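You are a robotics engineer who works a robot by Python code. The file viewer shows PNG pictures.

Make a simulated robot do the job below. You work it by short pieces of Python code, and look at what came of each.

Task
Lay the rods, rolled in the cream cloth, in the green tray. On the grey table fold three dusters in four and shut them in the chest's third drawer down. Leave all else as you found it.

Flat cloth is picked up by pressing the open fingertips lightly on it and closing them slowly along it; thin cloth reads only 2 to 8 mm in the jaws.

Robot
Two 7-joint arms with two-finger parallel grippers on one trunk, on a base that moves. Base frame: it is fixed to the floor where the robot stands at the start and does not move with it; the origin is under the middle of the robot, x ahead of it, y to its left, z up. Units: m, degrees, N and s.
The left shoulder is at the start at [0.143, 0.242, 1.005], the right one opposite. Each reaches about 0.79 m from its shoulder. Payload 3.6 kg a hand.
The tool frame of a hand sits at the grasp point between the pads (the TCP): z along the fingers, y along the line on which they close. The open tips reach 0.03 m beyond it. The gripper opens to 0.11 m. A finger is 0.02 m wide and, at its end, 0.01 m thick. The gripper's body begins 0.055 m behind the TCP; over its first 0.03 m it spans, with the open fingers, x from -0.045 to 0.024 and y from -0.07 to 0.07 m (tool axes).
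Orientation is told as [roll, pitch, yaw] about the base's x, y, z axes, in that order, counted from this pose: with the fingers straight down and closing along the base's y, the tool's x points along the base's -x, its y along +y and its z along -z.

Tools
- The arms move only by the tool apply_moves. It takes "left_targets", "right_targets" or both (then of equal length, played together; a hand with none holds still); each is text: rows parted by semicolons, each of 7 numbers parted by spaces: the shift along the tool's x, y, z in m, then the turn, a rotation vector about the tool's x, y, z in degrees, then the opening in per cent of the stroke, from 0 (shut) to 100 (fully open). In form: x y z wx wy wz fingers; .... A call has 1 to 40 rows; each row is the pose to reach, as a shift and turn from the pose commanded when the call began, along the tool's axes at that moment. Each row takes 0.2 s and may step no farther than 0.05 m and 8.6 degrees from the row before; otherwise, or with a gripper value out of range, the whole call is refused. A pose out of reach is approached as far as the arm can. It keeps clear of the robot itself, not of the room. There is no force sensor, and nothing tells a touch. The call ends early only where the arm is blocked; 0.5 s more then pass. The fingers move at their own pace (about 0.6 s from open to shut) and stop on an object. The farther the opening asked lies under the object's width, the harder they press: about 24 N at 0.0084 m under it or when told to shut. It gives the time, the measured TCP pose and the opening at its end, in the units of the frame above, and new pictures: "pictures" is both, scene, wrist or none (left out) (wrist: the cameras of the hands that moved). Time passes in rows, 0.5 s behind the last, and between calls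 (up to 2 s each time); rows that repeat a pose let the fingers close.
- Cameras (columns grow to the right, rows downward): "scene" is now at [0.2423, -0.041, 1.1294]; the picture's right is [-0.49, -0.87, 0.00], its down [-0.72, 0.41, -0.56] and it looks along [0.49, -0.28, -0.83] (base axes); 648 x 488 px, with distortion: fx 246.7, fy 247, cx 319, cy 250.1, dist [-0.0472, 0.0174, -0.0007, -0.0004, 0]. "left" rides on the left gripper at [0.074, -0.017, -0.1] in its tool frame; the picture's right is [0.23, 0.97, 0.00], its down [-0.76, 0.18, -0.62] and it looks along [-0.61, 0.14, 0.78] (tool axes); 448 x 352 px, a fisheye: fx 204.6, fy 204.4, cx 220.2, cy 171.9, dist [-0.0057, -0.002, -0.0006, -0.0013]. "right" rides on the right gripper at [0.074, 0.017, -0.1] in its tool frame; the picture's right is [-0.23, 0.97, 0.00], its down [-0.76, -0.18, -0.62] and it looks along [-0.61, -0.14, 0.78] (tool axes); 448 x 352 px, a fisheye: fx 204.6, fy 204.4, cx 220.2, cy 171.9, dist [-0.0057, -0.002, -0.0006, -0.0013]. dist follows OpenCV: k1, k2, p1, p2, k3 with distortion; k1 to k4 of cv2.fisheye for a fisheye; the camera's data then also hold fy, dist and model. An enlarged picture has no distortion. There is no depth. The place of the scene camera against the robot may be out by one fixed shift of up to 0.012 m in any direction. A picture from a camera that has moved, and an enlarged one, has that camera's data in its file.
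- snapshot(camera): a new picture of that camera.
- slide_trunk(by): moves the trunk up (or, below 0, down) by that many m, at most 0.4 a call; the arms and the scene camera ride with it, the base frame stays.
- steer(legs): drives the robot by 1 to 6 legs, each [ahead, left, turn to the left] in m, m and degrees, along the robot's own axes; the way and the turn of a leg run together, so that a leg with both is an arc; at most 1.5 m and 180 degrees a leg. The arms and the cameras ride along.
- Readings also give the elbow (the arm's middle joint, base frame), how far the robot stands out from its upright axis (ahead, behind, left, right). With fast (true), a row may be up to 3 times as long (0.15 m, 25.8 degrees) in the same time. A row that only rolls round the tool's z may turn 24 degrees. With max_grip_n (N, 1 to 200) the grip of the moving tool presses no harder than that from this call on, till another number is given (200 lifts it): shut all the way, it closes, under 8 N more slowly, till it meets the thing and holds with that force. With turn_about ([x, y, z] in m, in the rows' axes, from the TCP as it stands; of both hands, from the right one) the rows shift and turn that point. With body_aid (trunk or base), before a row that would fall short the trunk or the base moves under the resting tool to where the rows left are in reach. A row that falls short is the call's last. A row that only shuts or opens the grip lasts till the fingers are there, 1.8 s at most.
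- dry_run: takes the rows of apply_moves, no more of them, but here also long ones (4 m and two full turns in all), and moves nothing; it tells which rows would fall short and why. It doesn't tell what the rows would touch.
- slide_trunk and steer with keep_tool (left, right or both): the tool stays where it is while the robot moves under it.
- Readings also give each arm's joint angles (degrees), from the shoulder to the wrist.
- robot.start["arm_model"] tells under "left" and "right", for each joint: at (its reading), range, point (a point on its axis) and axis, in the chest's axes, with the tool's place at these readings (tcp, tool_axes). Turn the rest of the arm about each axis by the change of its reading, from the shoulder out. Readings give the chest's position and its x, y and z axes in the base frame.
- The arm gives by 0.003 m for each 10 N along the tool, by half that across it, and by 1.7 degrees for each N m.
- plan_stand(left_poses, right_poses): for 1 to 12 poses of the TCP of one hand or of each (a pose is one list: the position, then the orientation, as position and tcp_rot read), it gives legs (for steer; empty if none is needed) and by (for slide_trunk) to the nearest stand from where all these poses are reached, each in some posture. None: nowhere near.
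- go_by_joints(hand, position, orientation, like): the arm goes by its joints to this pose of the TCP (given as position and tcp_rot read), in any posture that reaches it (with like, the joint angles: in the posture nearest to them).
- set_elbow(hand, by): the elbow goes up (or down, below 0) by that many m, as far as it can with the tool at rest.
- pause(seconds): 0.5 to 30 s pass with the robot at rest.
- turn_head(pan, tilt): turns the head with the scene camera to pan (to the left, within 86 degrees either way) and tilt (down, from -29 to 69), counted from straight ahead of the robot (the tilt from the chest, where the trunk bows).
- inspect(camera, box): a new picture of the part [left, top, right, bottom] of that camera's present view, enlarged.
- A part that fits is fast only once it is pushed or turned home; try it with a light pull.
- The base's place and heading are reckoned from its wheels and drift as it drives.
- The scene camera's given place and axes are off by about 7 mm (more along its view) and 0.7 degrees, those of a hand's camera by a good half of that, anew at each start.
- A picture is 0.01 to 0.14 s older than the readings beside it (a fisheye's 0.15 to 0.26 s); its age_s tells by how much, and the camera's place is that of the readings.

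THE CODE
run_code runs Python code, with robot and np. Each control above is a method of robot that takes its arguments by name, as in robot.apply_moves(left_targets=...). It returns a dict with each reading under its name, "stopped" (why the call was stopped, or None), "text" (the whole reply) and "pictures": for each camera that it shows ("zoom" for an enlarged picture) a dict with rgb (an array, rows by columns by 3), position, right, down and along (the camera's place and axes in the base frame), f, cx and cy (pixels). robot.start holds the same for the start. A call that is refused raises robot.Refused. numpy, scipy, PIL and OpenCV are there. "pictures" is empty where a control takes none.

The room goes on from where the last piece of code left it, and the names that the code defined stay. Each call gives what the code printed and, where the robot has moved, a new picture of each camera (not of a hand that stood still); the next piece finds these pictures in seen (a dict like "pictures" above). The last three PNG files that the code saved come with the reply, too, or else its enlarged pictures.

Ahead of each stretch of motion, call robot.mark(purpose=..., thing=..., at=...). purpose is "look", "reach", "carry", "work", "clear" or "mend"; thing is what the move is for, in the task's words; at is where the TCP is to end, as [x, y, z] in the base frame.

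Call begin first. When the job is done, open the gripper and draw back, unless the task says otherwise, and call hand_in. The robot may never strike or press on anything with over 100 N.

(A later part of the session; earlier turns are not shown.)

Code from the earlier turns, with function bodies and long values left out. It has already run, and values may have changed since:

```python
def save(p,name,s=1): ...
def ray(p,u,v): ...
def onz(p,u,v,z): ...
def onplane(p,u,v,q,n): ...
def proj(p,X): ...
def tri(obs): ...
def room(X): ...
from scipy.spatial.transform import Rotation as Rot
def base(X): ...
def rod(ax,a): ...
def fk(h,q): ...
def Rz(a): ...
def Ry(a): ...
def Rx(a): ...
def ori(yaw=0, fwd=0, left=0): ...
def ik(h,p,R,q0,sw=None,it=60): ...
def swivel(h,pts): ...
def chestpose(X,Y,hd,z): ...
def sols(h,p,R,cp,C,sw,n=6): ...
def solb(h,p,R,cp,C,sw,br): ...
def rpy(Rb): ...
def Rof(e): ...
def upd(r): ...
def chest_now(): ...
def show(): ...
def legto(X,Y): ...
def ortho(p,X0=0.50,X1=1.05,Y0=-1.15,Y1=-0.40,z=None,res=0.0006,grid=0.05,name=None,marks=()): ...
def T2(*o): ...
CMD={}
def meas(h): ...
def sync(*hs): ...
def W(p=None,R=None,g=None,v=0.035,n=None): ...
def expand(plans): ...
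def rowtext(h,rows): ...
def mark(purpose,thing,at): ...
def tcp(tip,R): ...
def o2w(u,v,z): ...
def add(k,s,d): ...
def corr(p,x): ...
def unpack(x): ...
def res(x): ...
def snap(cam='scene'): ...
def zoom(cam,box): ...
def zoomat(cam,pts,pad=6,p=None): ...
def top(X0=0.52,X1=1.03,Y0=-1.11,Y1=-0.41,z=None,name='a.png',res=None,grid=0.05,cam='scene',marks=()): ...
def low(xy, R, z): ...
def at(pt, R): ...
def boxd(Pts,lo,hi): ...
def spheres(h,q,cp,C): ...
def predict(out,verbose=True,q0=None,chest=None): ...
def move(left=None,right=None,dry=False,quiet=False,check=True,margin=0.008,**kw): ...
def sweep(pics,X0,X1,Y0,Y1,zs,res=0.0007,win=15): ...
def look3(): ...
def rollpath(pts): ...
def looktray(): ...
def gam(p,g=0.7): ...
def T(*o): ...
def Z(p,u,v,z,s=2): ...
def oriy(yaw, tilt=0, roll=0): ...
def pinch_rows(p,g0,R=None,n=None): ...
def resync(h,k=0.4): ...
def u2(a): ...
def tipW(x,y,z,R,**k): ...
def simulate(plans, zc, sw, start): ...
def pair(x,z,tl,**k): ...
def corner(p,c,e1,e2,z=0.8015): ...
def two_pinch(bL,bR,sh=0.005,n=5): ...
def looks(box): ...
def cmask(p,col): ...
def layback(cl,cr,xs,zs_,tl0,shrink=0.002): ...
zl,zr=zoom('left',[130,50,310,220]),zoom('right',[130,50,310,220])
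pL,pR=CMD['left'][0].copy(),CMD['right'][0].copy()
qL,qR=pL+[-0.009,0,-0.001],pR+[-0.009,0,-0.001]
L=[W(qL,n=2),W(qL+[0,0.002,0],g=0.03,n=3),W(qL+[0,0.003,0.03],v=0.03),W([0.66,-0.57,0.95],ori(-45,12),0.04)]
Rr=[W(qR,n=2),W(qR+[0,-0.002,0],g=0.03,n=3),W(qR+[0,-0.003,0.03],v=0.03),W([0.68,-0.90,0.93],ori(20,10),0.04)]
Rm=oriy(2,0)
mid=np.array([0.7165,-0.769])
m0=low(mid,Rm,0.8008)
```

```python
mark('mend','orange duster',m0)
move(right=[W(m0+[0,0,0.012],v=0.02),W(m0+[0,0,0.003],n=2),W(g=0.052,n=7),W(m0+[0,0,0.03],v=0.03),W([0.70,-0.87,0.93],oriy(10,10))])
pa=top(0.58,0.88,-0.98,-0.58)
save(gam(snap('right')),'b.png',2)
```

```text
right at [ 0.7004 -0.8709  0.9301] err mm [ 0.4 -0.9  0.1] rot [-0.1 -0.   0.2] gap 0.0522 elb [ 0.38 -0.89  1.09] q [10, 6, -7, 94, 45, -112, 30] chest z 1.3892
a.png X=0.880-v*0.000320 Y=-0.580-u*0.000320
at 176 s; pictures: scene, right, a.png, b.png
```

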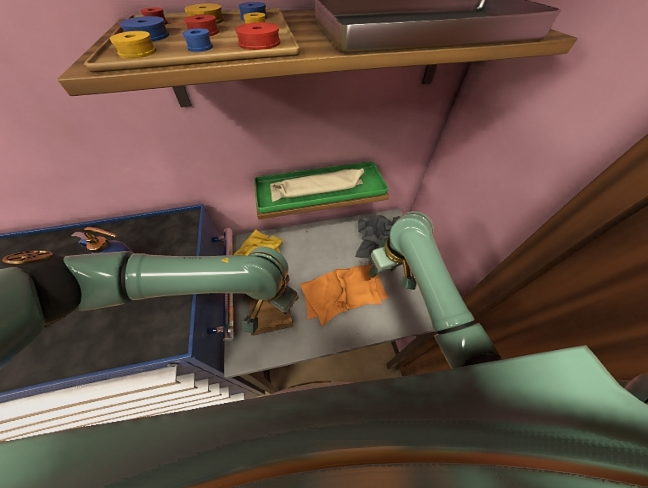

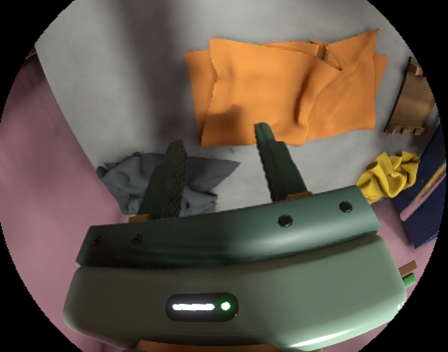

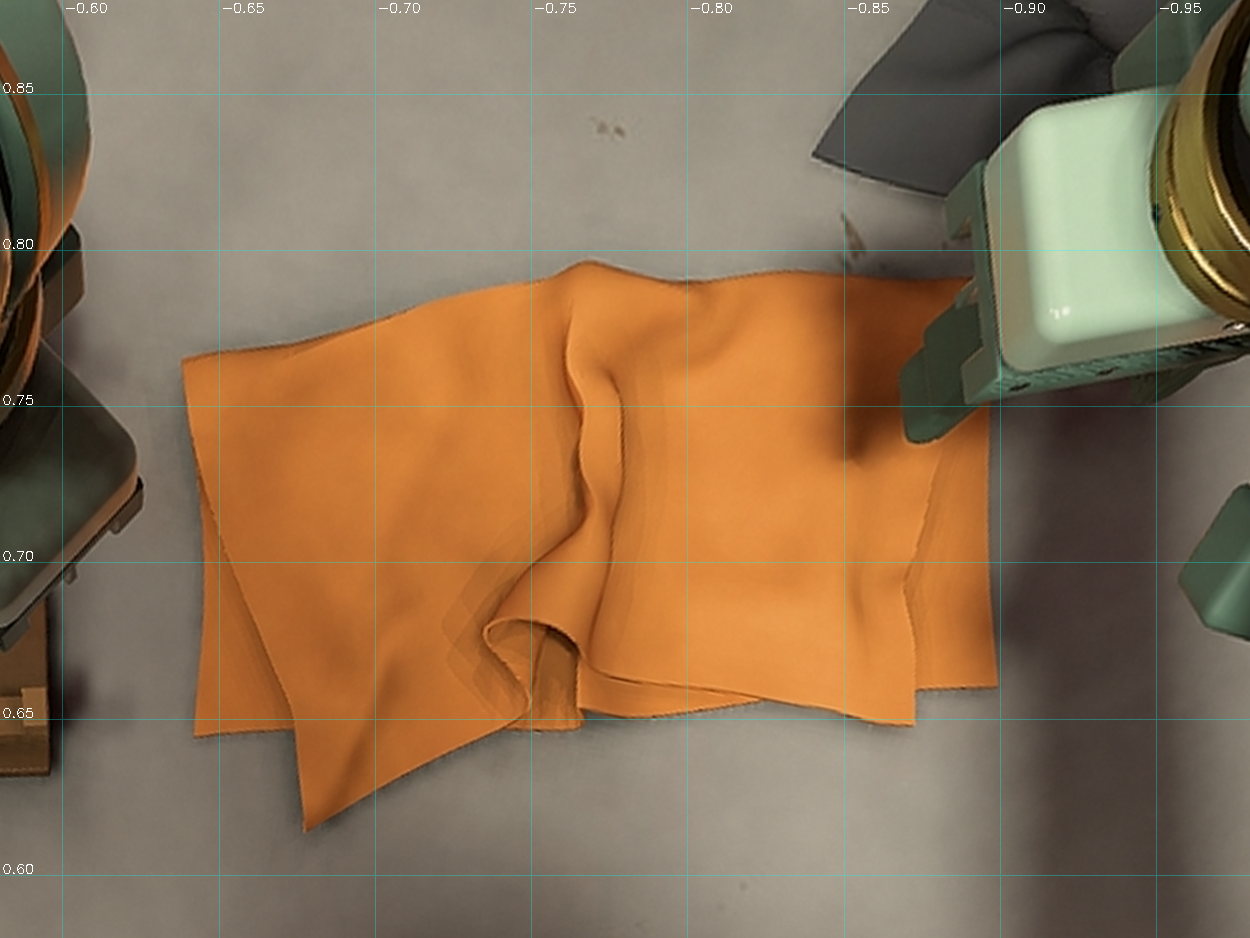

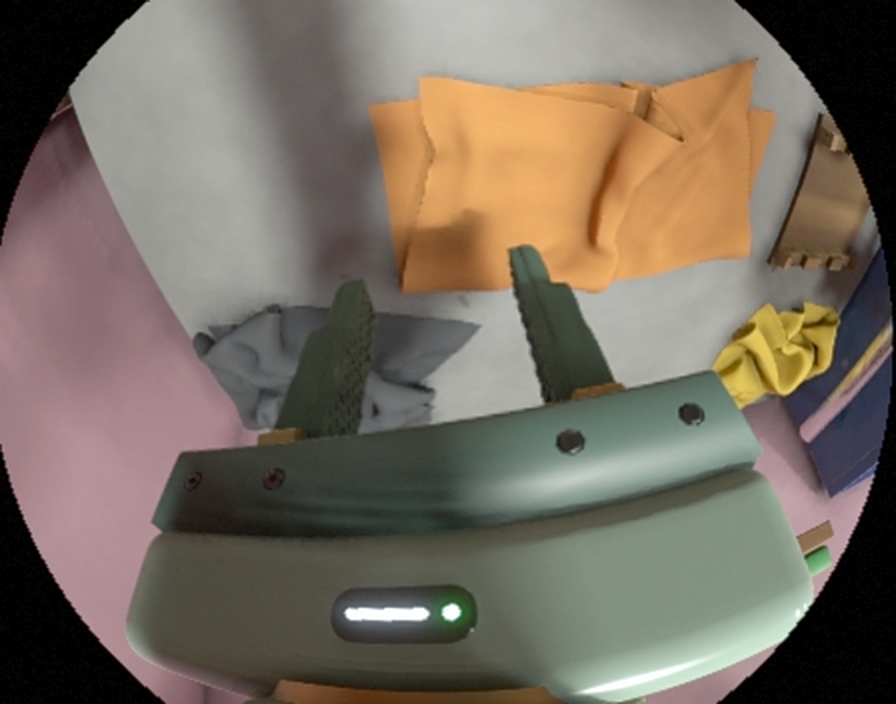

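```python
resync('left');resync('right')
cB=np.array([0.614,-0.678]);RLp=oriy(-26,0);bL=low(cB+0.025*u2(-26),RLp,0.8003)
RRp=oriy(8,22);bR=low([0.6625,-0.857],RRp,0.8005)
mark('mend','orange duster',bR)
move(left=[W(bL+[0,0.02,0.05],RLp,0.034),W(bL+[0,0,0.02])],right=[W(bR+[0,0,0.05],RRp,0.03),W(bR+[0,0,0.02])])
pl,pr=zoom('left',[160,60,300,200]),zoom('right',[150,60,290,200]);save(gam(pl),'a.png',2);save(gam(pr),'b.png',2)
```

```text
tight {('arm', 'arm'): (0.026, '', 5)}
left at [ 0.6362 -0.6893  0.8499] err mm [-0.3 -0.4 -0.4] rot [ 0.2 -0.2 -0.1] gap 0.0344 elb [ 0.55 -0.44  1.18] q [48, -6, -98, 56, 74, -78, 73] chest z 1.3897
right at [ 0.6514 -0.8599  0.8502] err mm [-0.  -1.4 -1.7] rot [-0.2  0.3 -0.1] gap 0.0301 elb [ 0.3  -0.91  1.08] q [-5, 11, -12, 94, 30, -75, 22] chest z 1.3897
at 178 s; pictures: scene, right, left, a.png, b.png
```

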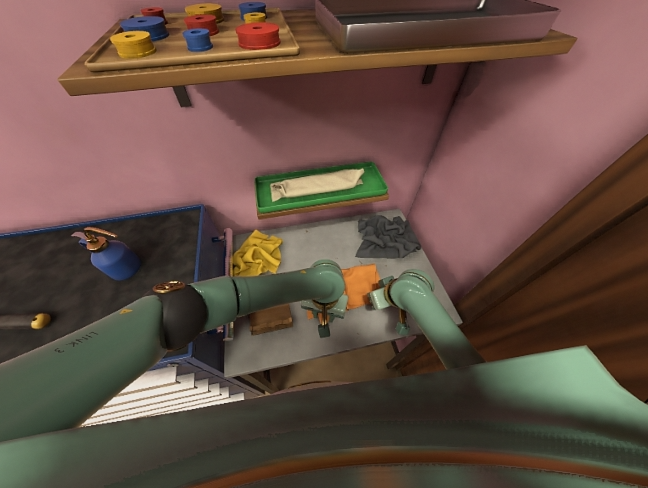

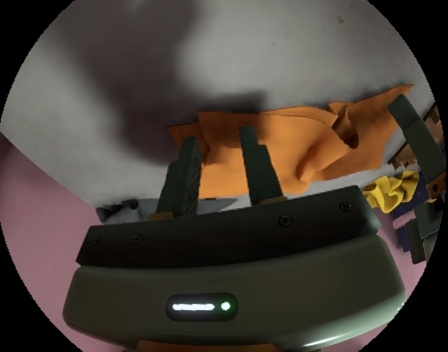

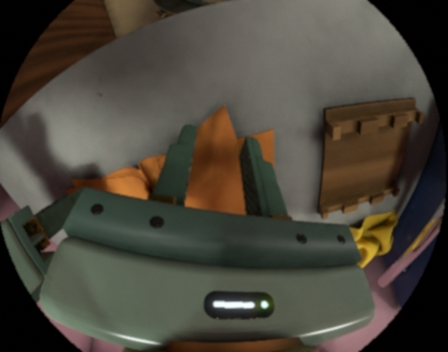

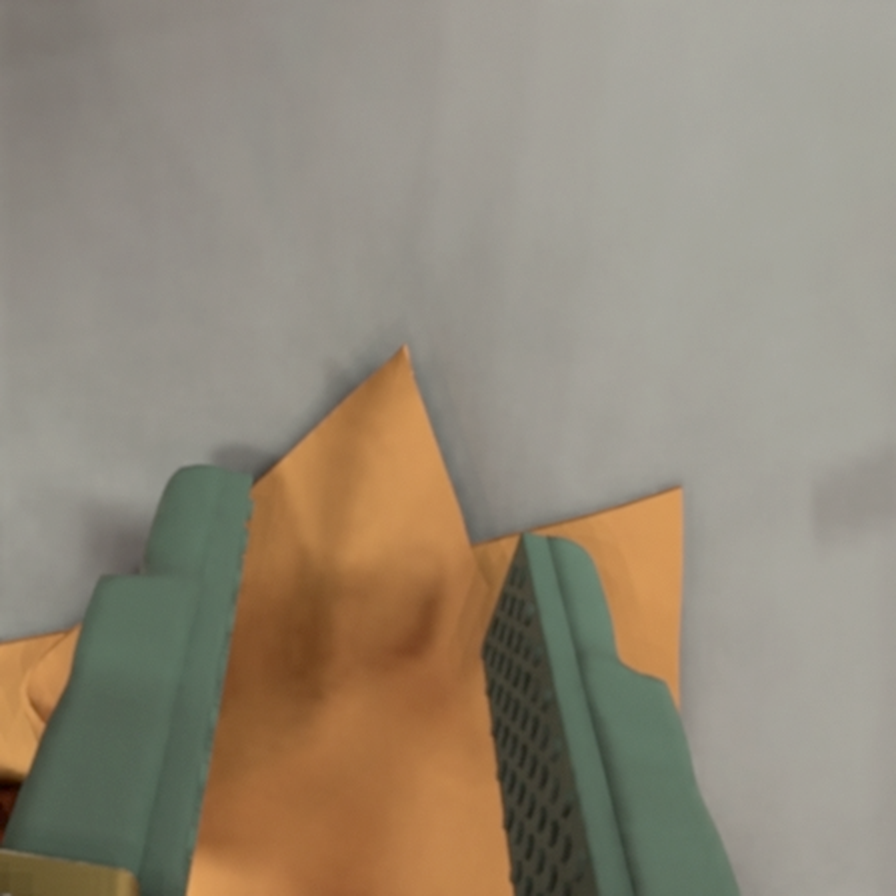

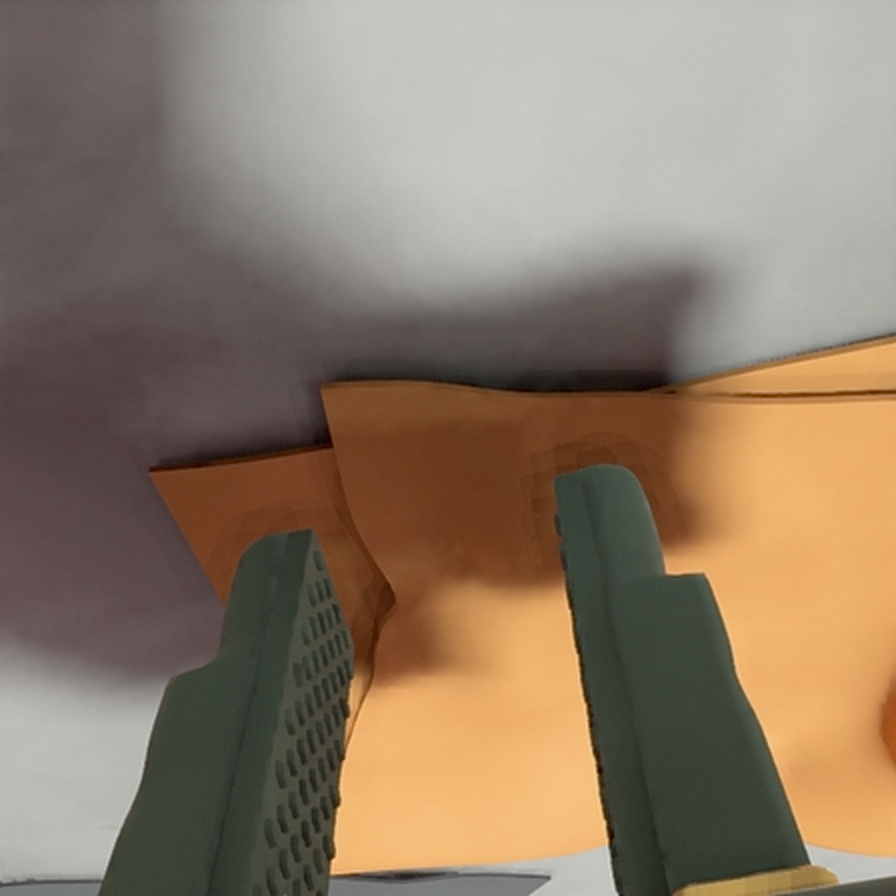

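```python
cB,hB=corner(pl,(405,345),(255,485),(472,545),0.802);print(Z(pl,472,545,0.801),Z(pl,680,488,0.801))
print(Z(pr,322,385,0.803),Z(pr,330,446,0.801),Z(pr,560,392,0.803),Z(pr,150,468,0.801))
c2=Z(pr,322,385,0.803)
resync('left');resync('right')
bL=low(cB+0.021*u2(hB),RLp,0.8003);bR=low([c2[0]+0.0135,c2[1]+0.0165],RRp,0.8005)
L,Rr=two_pinch(bL,bR,0.0);move(left=L,right=Rr,margin=0.003)
move(left=[W(bL+[-0.005,0.015,0.04],v=0.02)],right=[W(bR+[-0.005,-0.012,0.04],v=0.02)],margin=0.003)
pl,pr=zoom('left',[140,40,320,220]),zoom('right',[130,40,310,220]);save(gam(pl),'a.png',2);save(gam(pr),'b.png',2)
```

```text
corner [ 0.6166 -0.6785] bisector -27 angle 66
[ 0.6492 -0.6753  0.801 ] [ 0.6471 -0.6438  0.801 ]
[ 0.6479 -0.8739  0.803 ] [ 0.6609 -0.8748  0.801 ] [ 0.6537 -0.8425  0.803 ] [ 0.6613 -0.9007  0.801 ]
  tight {('arm', 'arm'): (0.026, '', 0)}
left at [ 0.6344 -0.6865  0.8325] err mm [-0.9  1.6  2.2] rot [ 0.  -0.3  0. ] gap 0.0023 elb [ 0.54 -0.45  1.17] q [46, -7, -98, 51, 72, -75, 69] chest z 1.389
right at [ 0.6503 -0.8607  0.8317] err mm [ 0.1 -1.8 -0.2] rot [0.2 0.  0.2] gap 0.0023 elb [ 0.3  -0.91  1.08] q [-4, 11, -13, 89, 28, -70, 21] chest z 1.389
left at [ 0.6305 -0.6705  0.8696] err mm [ 0.2  2.6 -0.7] rot [0.1 0.  0. ] gap 0.0023 elb [ 0.56 -0.41  1.18] q [50, 0, -98, 67, 76, -82, 78] chest z 1.3896
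right at [ 0.6439 -0.8682  0.8717] err mm [-1.4  2.7 -0.2] rot [0.  0.2 0.1] gap 0.0023 elb [ 0.29 -0.92  1.08] q [-7, 12, -10, 100, 33, -79, 23] chest z 1.3896
at 184 s; pictures: scene, right, left, a.png, b.png
```

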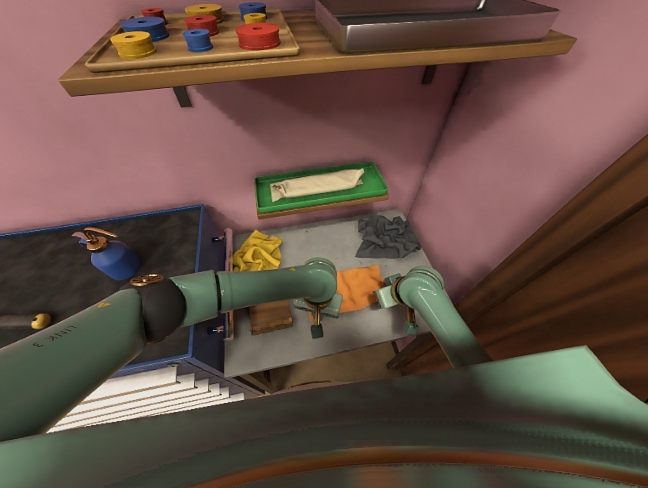

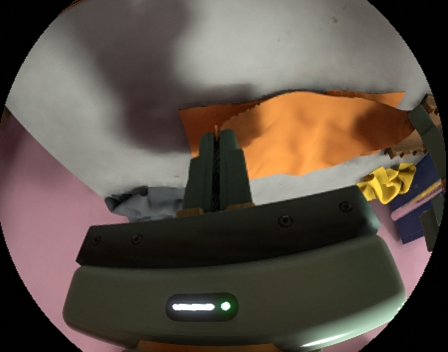

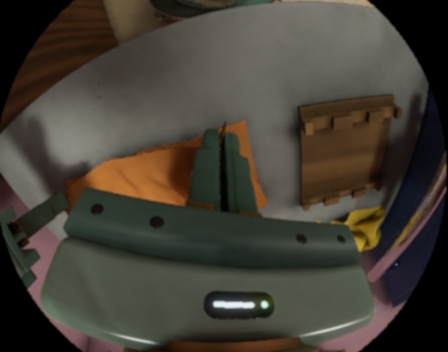

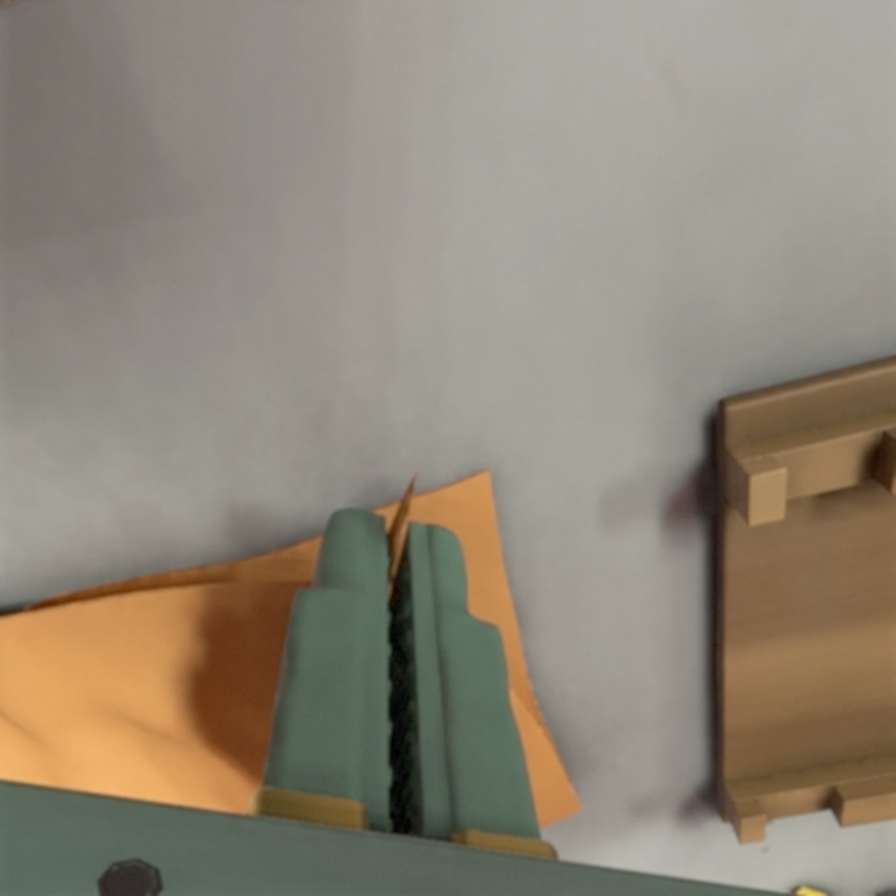

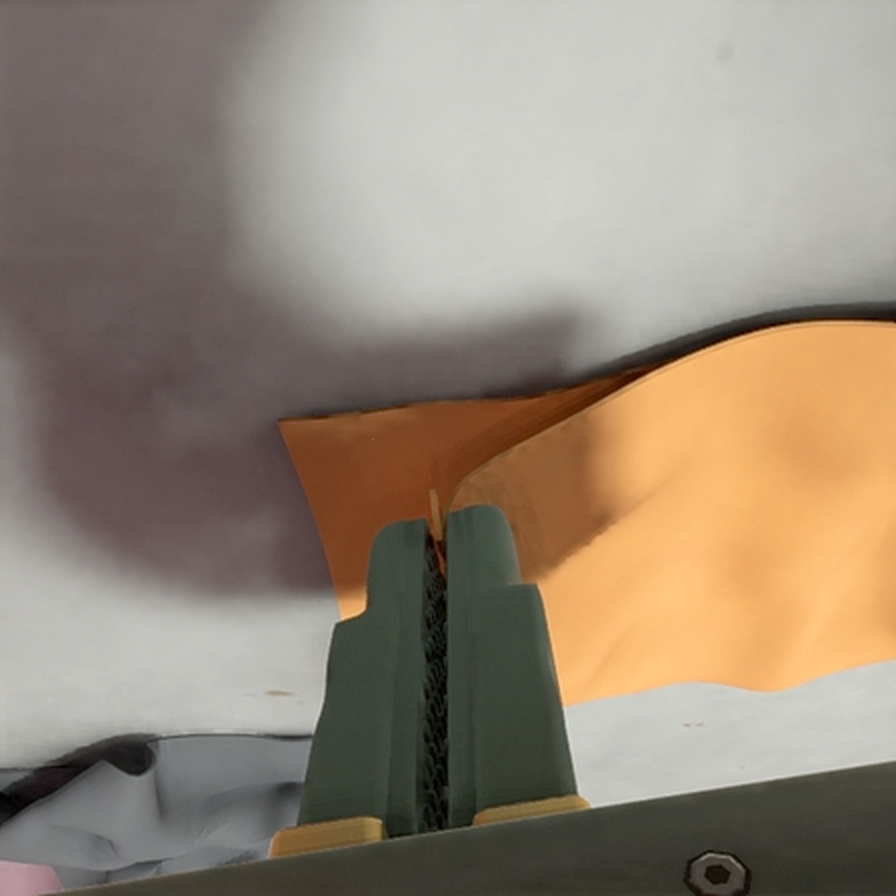

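```python
resync('left');resync('right')
yc=-0.76;hw=0.116
def pair2(x,z,tl,yl=-45,yr=0,tr=12,**k):
    a,b=ori(yl,tl),ori(yr,tl+tr);return tipW(x,yc+hw,z,a,**k),tipW(x,yc-hw,z,b,**k)
seq=[pair2(0.66,0.92,10,-38,4,14,v=0.03),pair2(0.655,1.0,20,v=0.03),pair2(0.635,1.065,25,tr=6,v=0.025),pair2(0.63,1.062,25,tr=6,n=2),pair2(0.637,1.04,24,tr=8,v=0.012),pair2(0.66,1.015,22,v=0.016),pair2(0.72,0.962,20,v=0.02),pair2(0.782,0.908,16,v=0.02)]
mark('mend','orange duster',seq[-1][1]['p'])
move(left=[s[0] for s in seq],right=[s[1] for s in seq])
pa=top(0.58,0.88,-0.98,-0.58)
save(np.hstack([gam(snap('left')),gam(snap('right'))]),'b.png',1.6)
```

```text
left at [ 0.7751 -0.6444  0.9378] err mm [ 1.3 -0.4  1. ] rot [-0.2  0.1 -0.2] gap 0.0023 elb [ 0.61 -0.41  1.23] q [62, 3, -97, 63, 71, -77, 53] chest z 1.3894
right at [ 0.7681 -0.8737  0.9369] err mm [0.2 2.3 2.4] rot [ 0.1 -0.1 -0.1] gap 0.0023 elb [ 0.39 -0.9   1.09] q [12, 8, -9, 89, 30, -84, 30] chest z 1.3894
a.png X=0.880-v*0.000320 Y=-0.580-u*0.000320
at 190 s; pictures: scene, right, left, a.png, b.png
```

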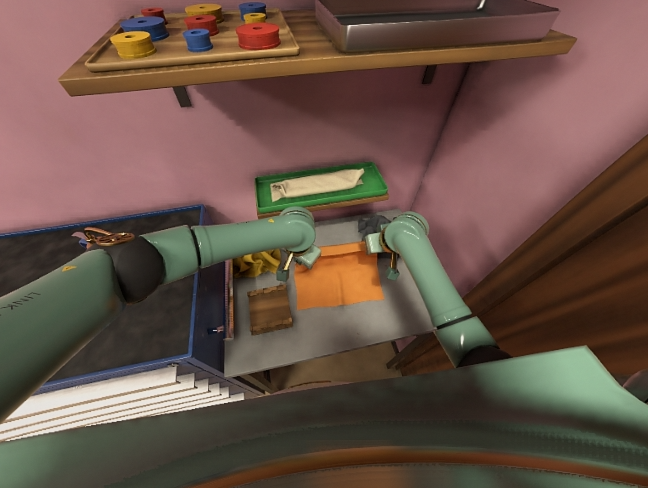

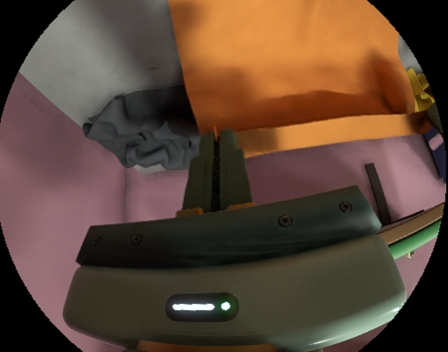

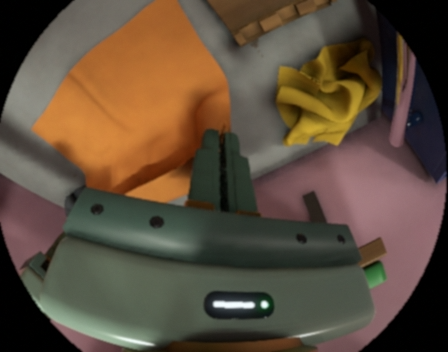

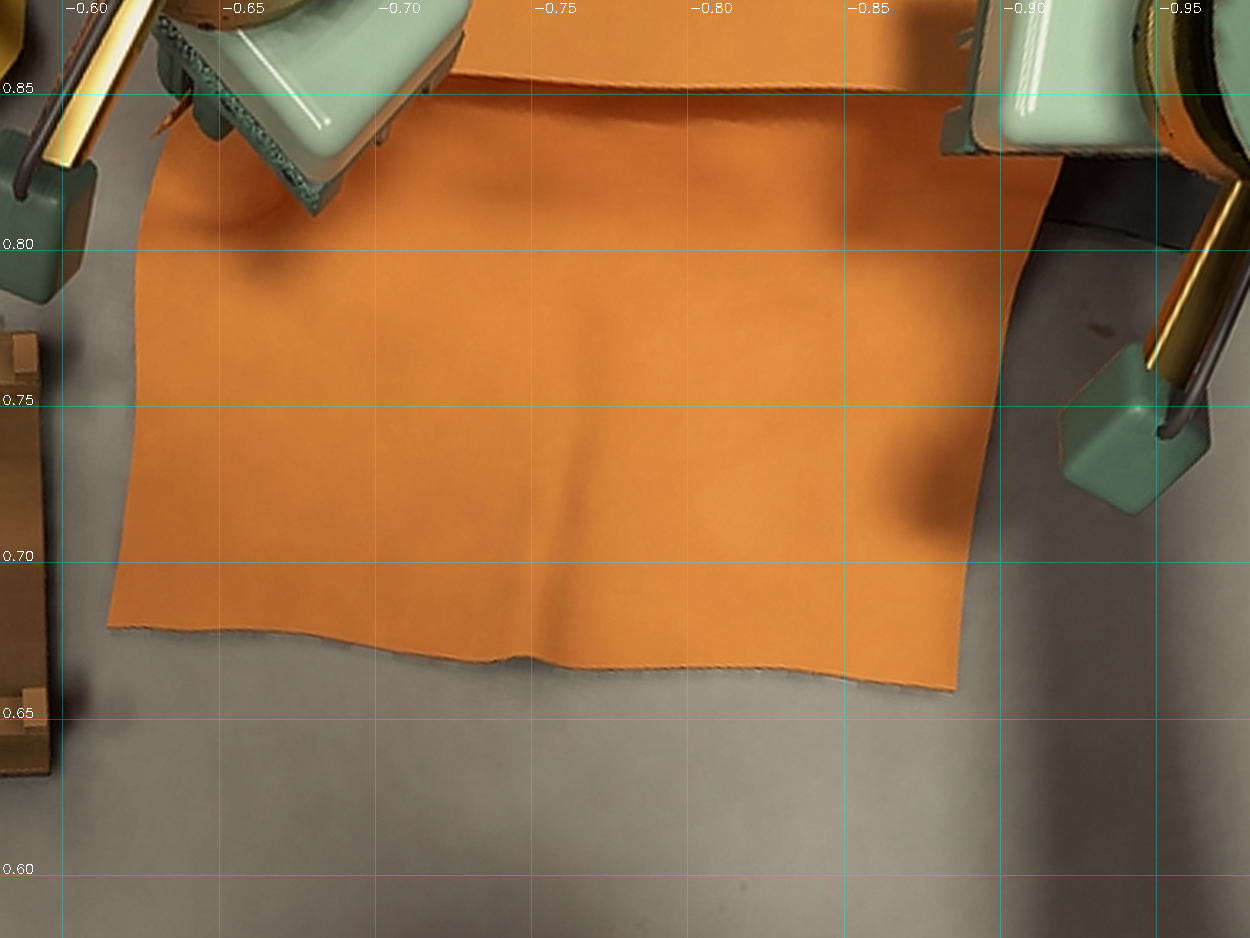

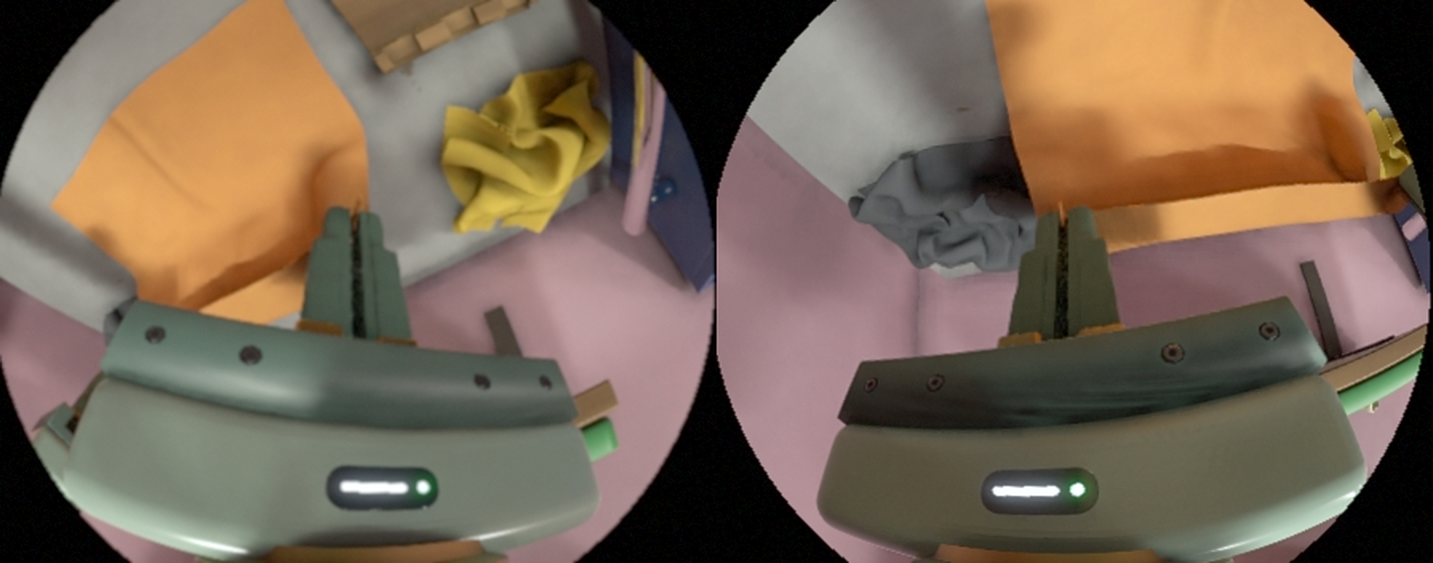

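```python
resync('left');resync('right')
def tip(h): return CMD[h][0]+0.03*CMD[h][1][:,2]
def layback2(tL,tR,RL,RR,ss=(0.33,0.63,0.87,1.0,1.0),zs_=(0.898,0.874,0.842,0.816,0.807),dzR=0.0):
    out=[]
    for h,t,R,dz in(('left',tL,RL,0),('right',tR,RR,dzR)):
        p0=tip(h)[:2];R1=CMD[h][1];rv=Rot.from_matrix(R1.T@R).as_rotvec()
        out.append([tipW(*(p0*(1-s)+np.array(t)*s),z+dz,R1@Rot.from_rotvec(s*rv).as_matrix(),v=0.02) for s,z in zip(ss,zs_)])
    return out
L,Rr=layback2((0.687,-0.632),(0.667,-0.867),oriy(-49,0),oriy(-4,22),dzR=0.003)
qL,qR=L[-1]['p'],Rr[-1]['p']
L+=[W(qL+[0,0.002,0],g=0.03,n=3),W(qL+[0,0.003,0.03],v=0.03),W([0.66,-0.55,0.96],ori(-45,12),0.04)]
Rr+=[W(qR+[0,-0.002,0],g=0.03,n=3),W(qR+[-0.005,-0.003,0.03],v=0.03),W([0.715,-0.90,0.93],oriy(0,5),0.045)]
mark('work','orange duster',qR)
move(left=L,right=Rr)
pa=top(0.60,0.88,-0.96,-0.58)
pr=zoom('right',[130,10,330,200]);save(gam(pr),'b.png',2)
```

```text
left at [ 0.6561 -0.549   0.9602] err mm [-3.9  1.   0.2] rot [ 0.  -0.1  0.2] gap 0.0401 elb [ 0.59 -0.27  1.24] q [61, 27, -101, 106, 70, -90, 74] chest z 1.3896
right at [ 0.7154 -0.9011  0.9289] err mm [ 0.4 -1.1 -1.1] rot [-0.2 -0.2  0.2] gap 0.0456 elb [ 0.41 -0.89  1.09] q [15, 4, -1, 87, 44, -117, 37] chest z 1.3896
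a.png X=0.880-v*0.000304 Y=-0.580-u*0.000304
at 195 s; pictures: scene, right, left, a.png, b.png
```

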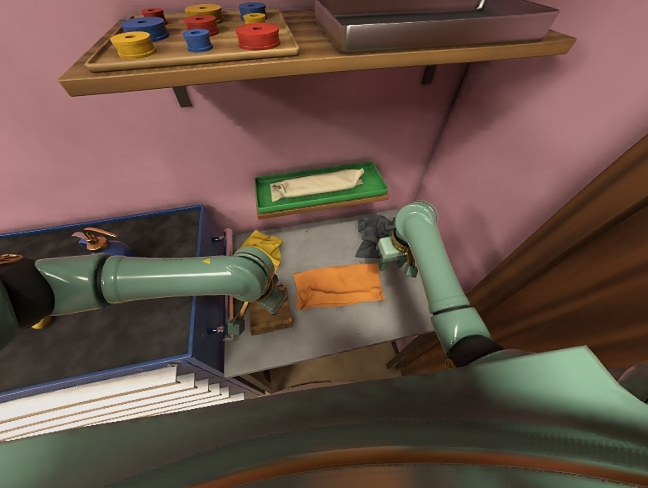

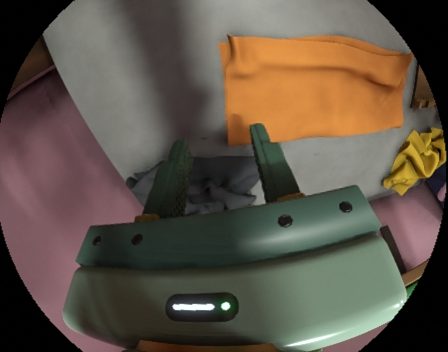

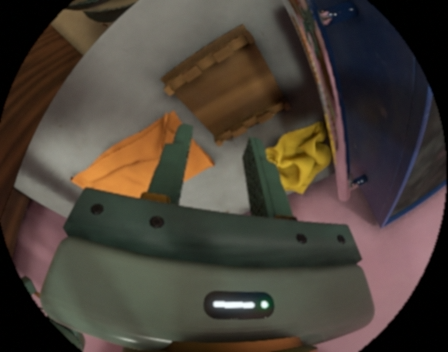

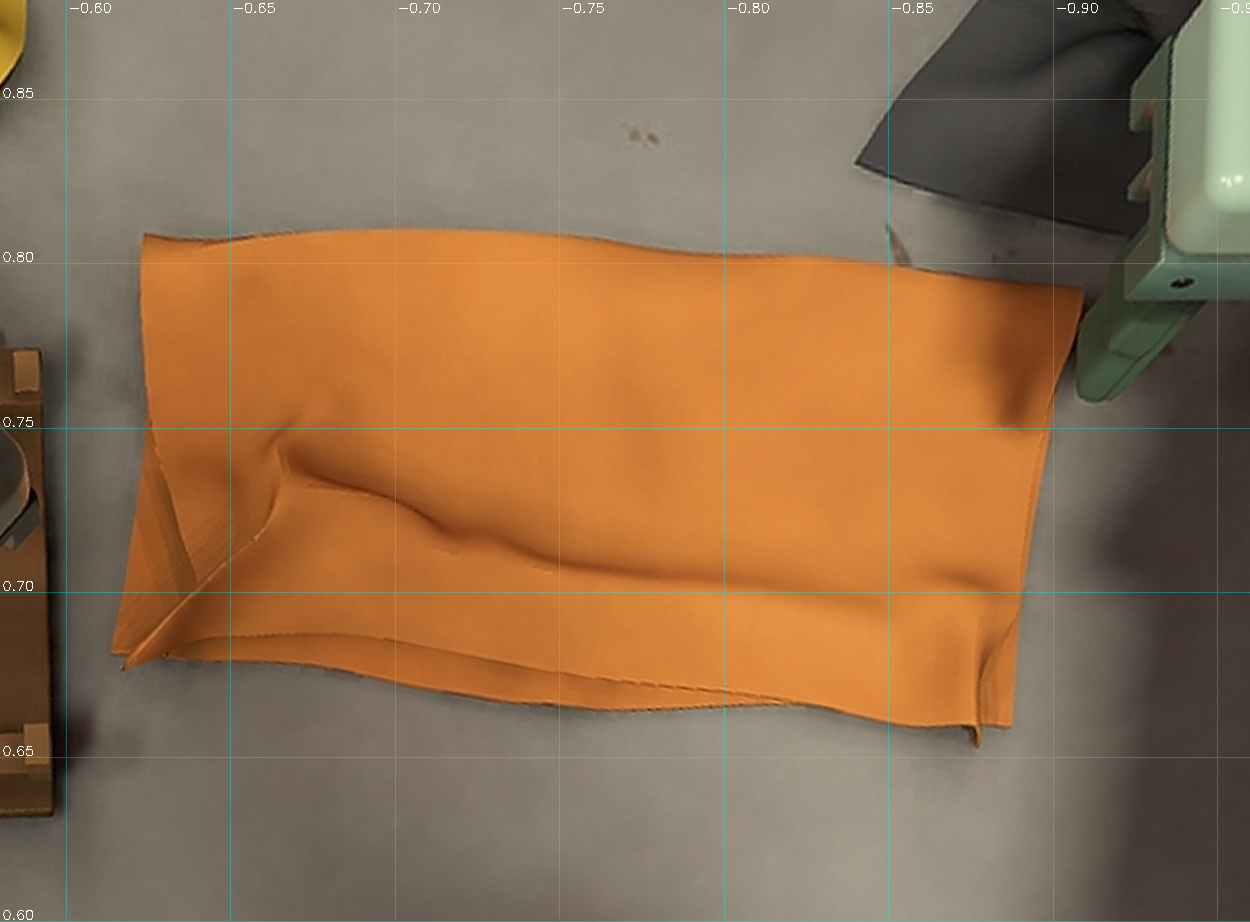

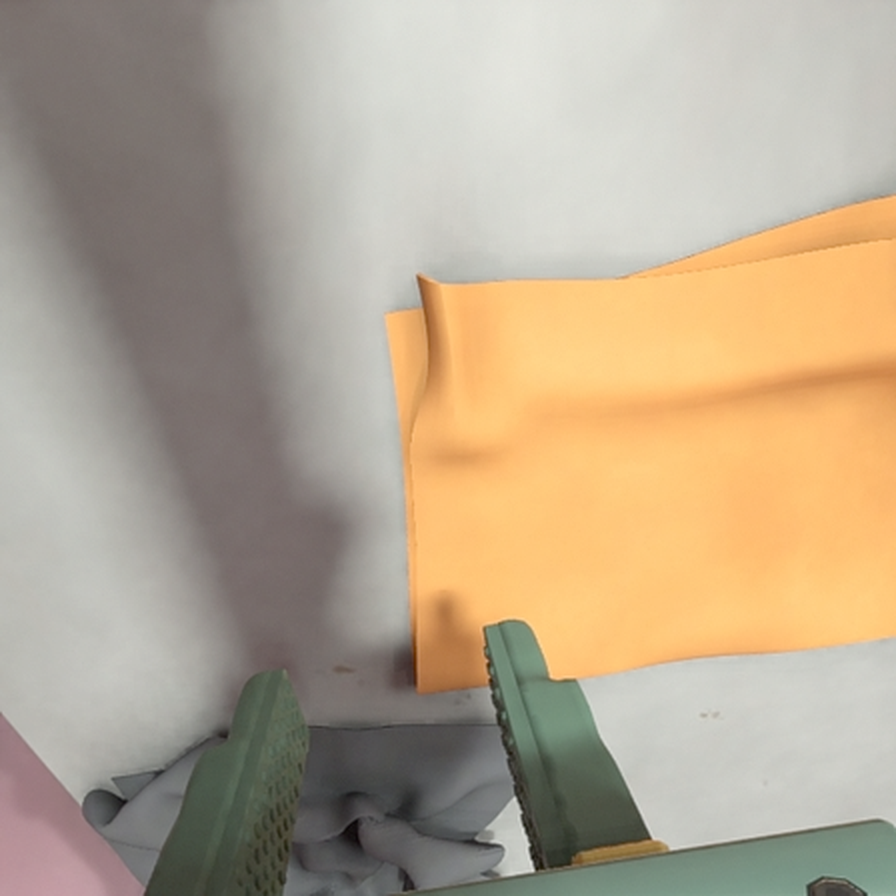

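```python
resync('left');resync('right')
def sweep_pinch(e,inw,R,d_in=0.024,d_out=0.006,z=0.8012,n=5):
    # e: point on the edge, inw: unit vector into the cloth; the inner finger stays put while the outer one sweeps in
    g0=d_in+d_out;c=np.array(e)+inw*(d_in-g0/2);p0=tcp([*c,z],R);p1=p0+np.r_[inw*(g0/2-0.003),-0.0008]
    return p0,g0,[W(p0,n=2),W(p1,g=0.005,n=n),W(g=0.0,n=1),W(n=1)]
Rs=oriy(-7,0,4);inw=u2(83)
p0,g0,rows=sweep_pinch((0.724,-0.8945),inw,Rs)
mark('work','orange duster',p0)
move(right=[W(p0+[0,0,0.04],Rs,g0),W(p0+[0,0,0.012])]+rows)
p1=CMD['right'][0].copy()
move(right=[W(p1+[0,0.003,0.035],v=0.018)])
save(gam(zoom('right',[150,20,330,200])),'a.png',2);top(0.60,0.88,-0.96,-0.58,name='b.png');
```

```text
right at [ 0.7272 -0.8774  0.8325] err mm [ 0.9 -1.7  2.2] rot [-0.3 -0.2 -0.3] gap 0.0022 elb [ 0.45 -0.88  1.11] q [23, 4, -6, 56, 37, -92, 33] chest z 1.3896
right at [ 0.7254 -0.8727  0.8683] err mm [-0.9  0.   3. ] rot [-0.3 -0.3 -0.3] gap 0.002 elb [ 0.44 -0.87  1.1 ] q [21, 2, -3, 68, 40, -104, 38] chest z 1.3896
b.png X=0.880-v*0.000304 Y=-0.580-u*0.000304
at 199 s; pictures: scene, right, a.png, b.png
```

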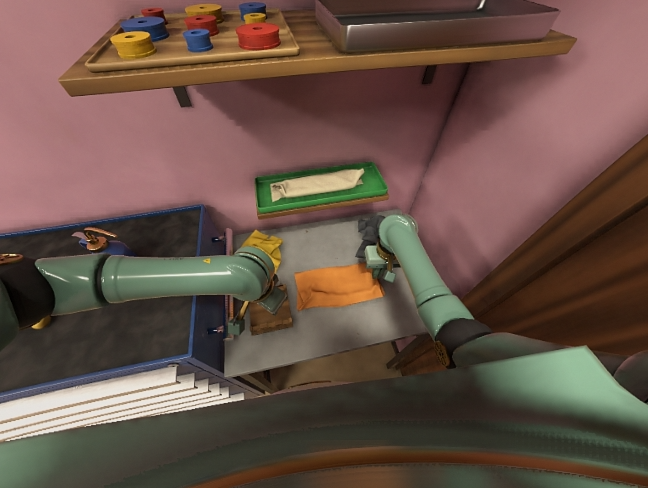

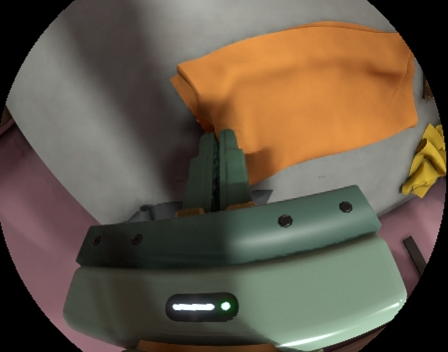

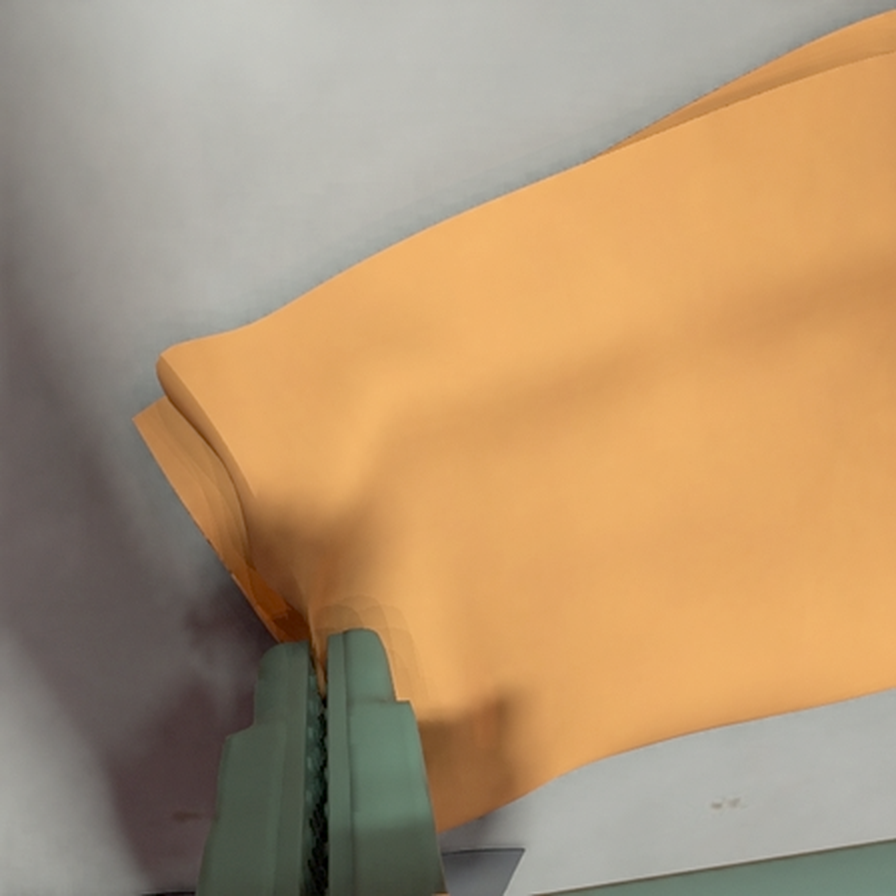

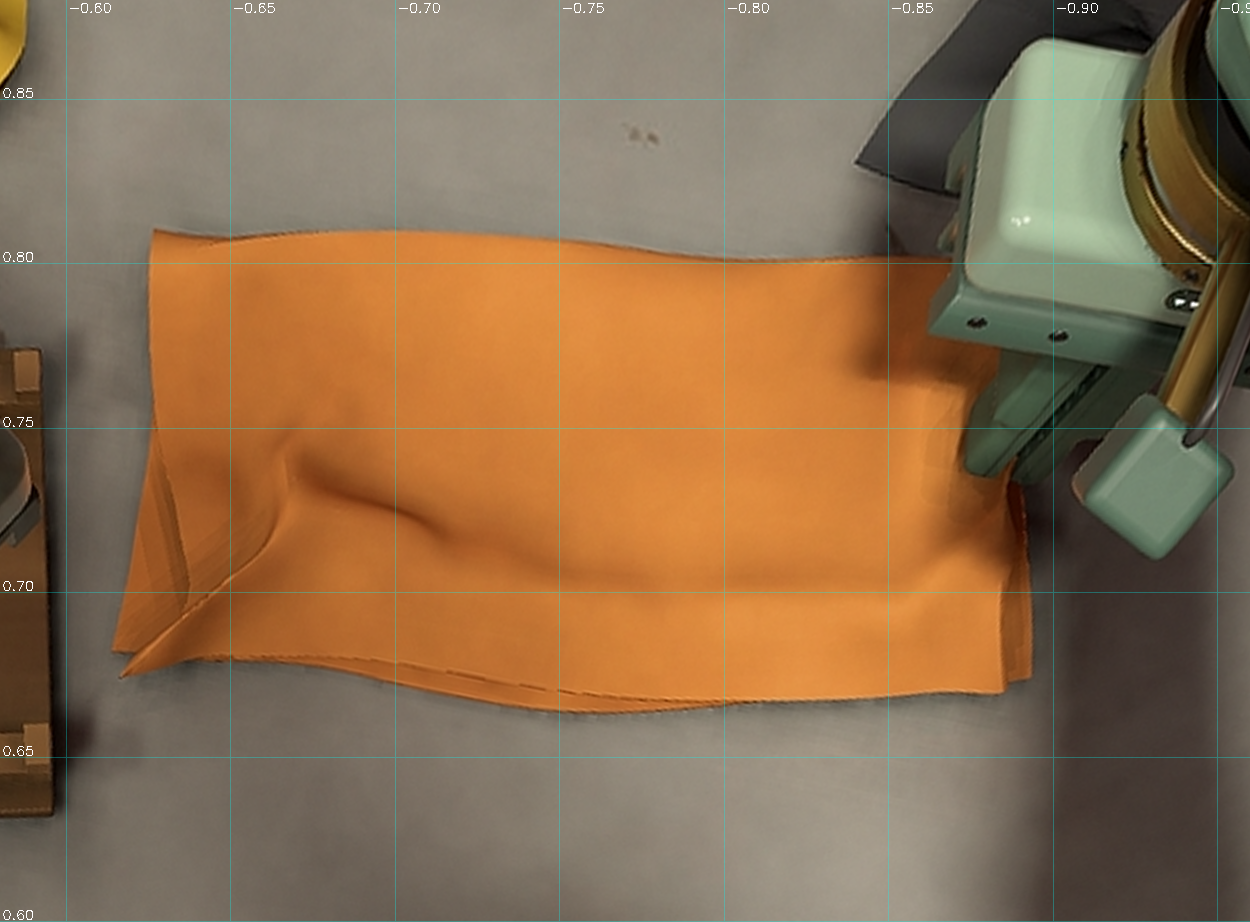

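```python
seq=[tipW(0.728,-0.83,0.92,ori(5,5,3),v=0.03),tipW(0.732,-0.77,1.0,ori(35,14,2),v=0.03),tipW(0.735,-0.735,1.06,ori(68,22),v=0.03),tipW(0.735,-0.725,1.085,ori(90,24),v=0.02)]
move(right=seq)
robot.pause(seconds=1.0)
p=zoomat('scene',[[x,y,z] for x in(0.68,0.80) for y in(-0.82,-0.63) for z in(0.8,1.1)]);save(gam(p,0.85),'a.png',2)
l,r=snap('left'),snap('right');save(np.hstack([gam(l),gam(r)]),'b.png',1.6)
```

```text
right at [ 0.7243 -0.7269  1.1152] err mm [ 1.5 -1.9  2.8] rot [-0.1  0.1 -0. ] gap 0.002 elb [ 0.46 -0.85  1.11] q [25, 1, -30, 114, 62, -148, -2] chest z 1.3892
at 205 s; pictures: scene, right, a.png, b.png
```

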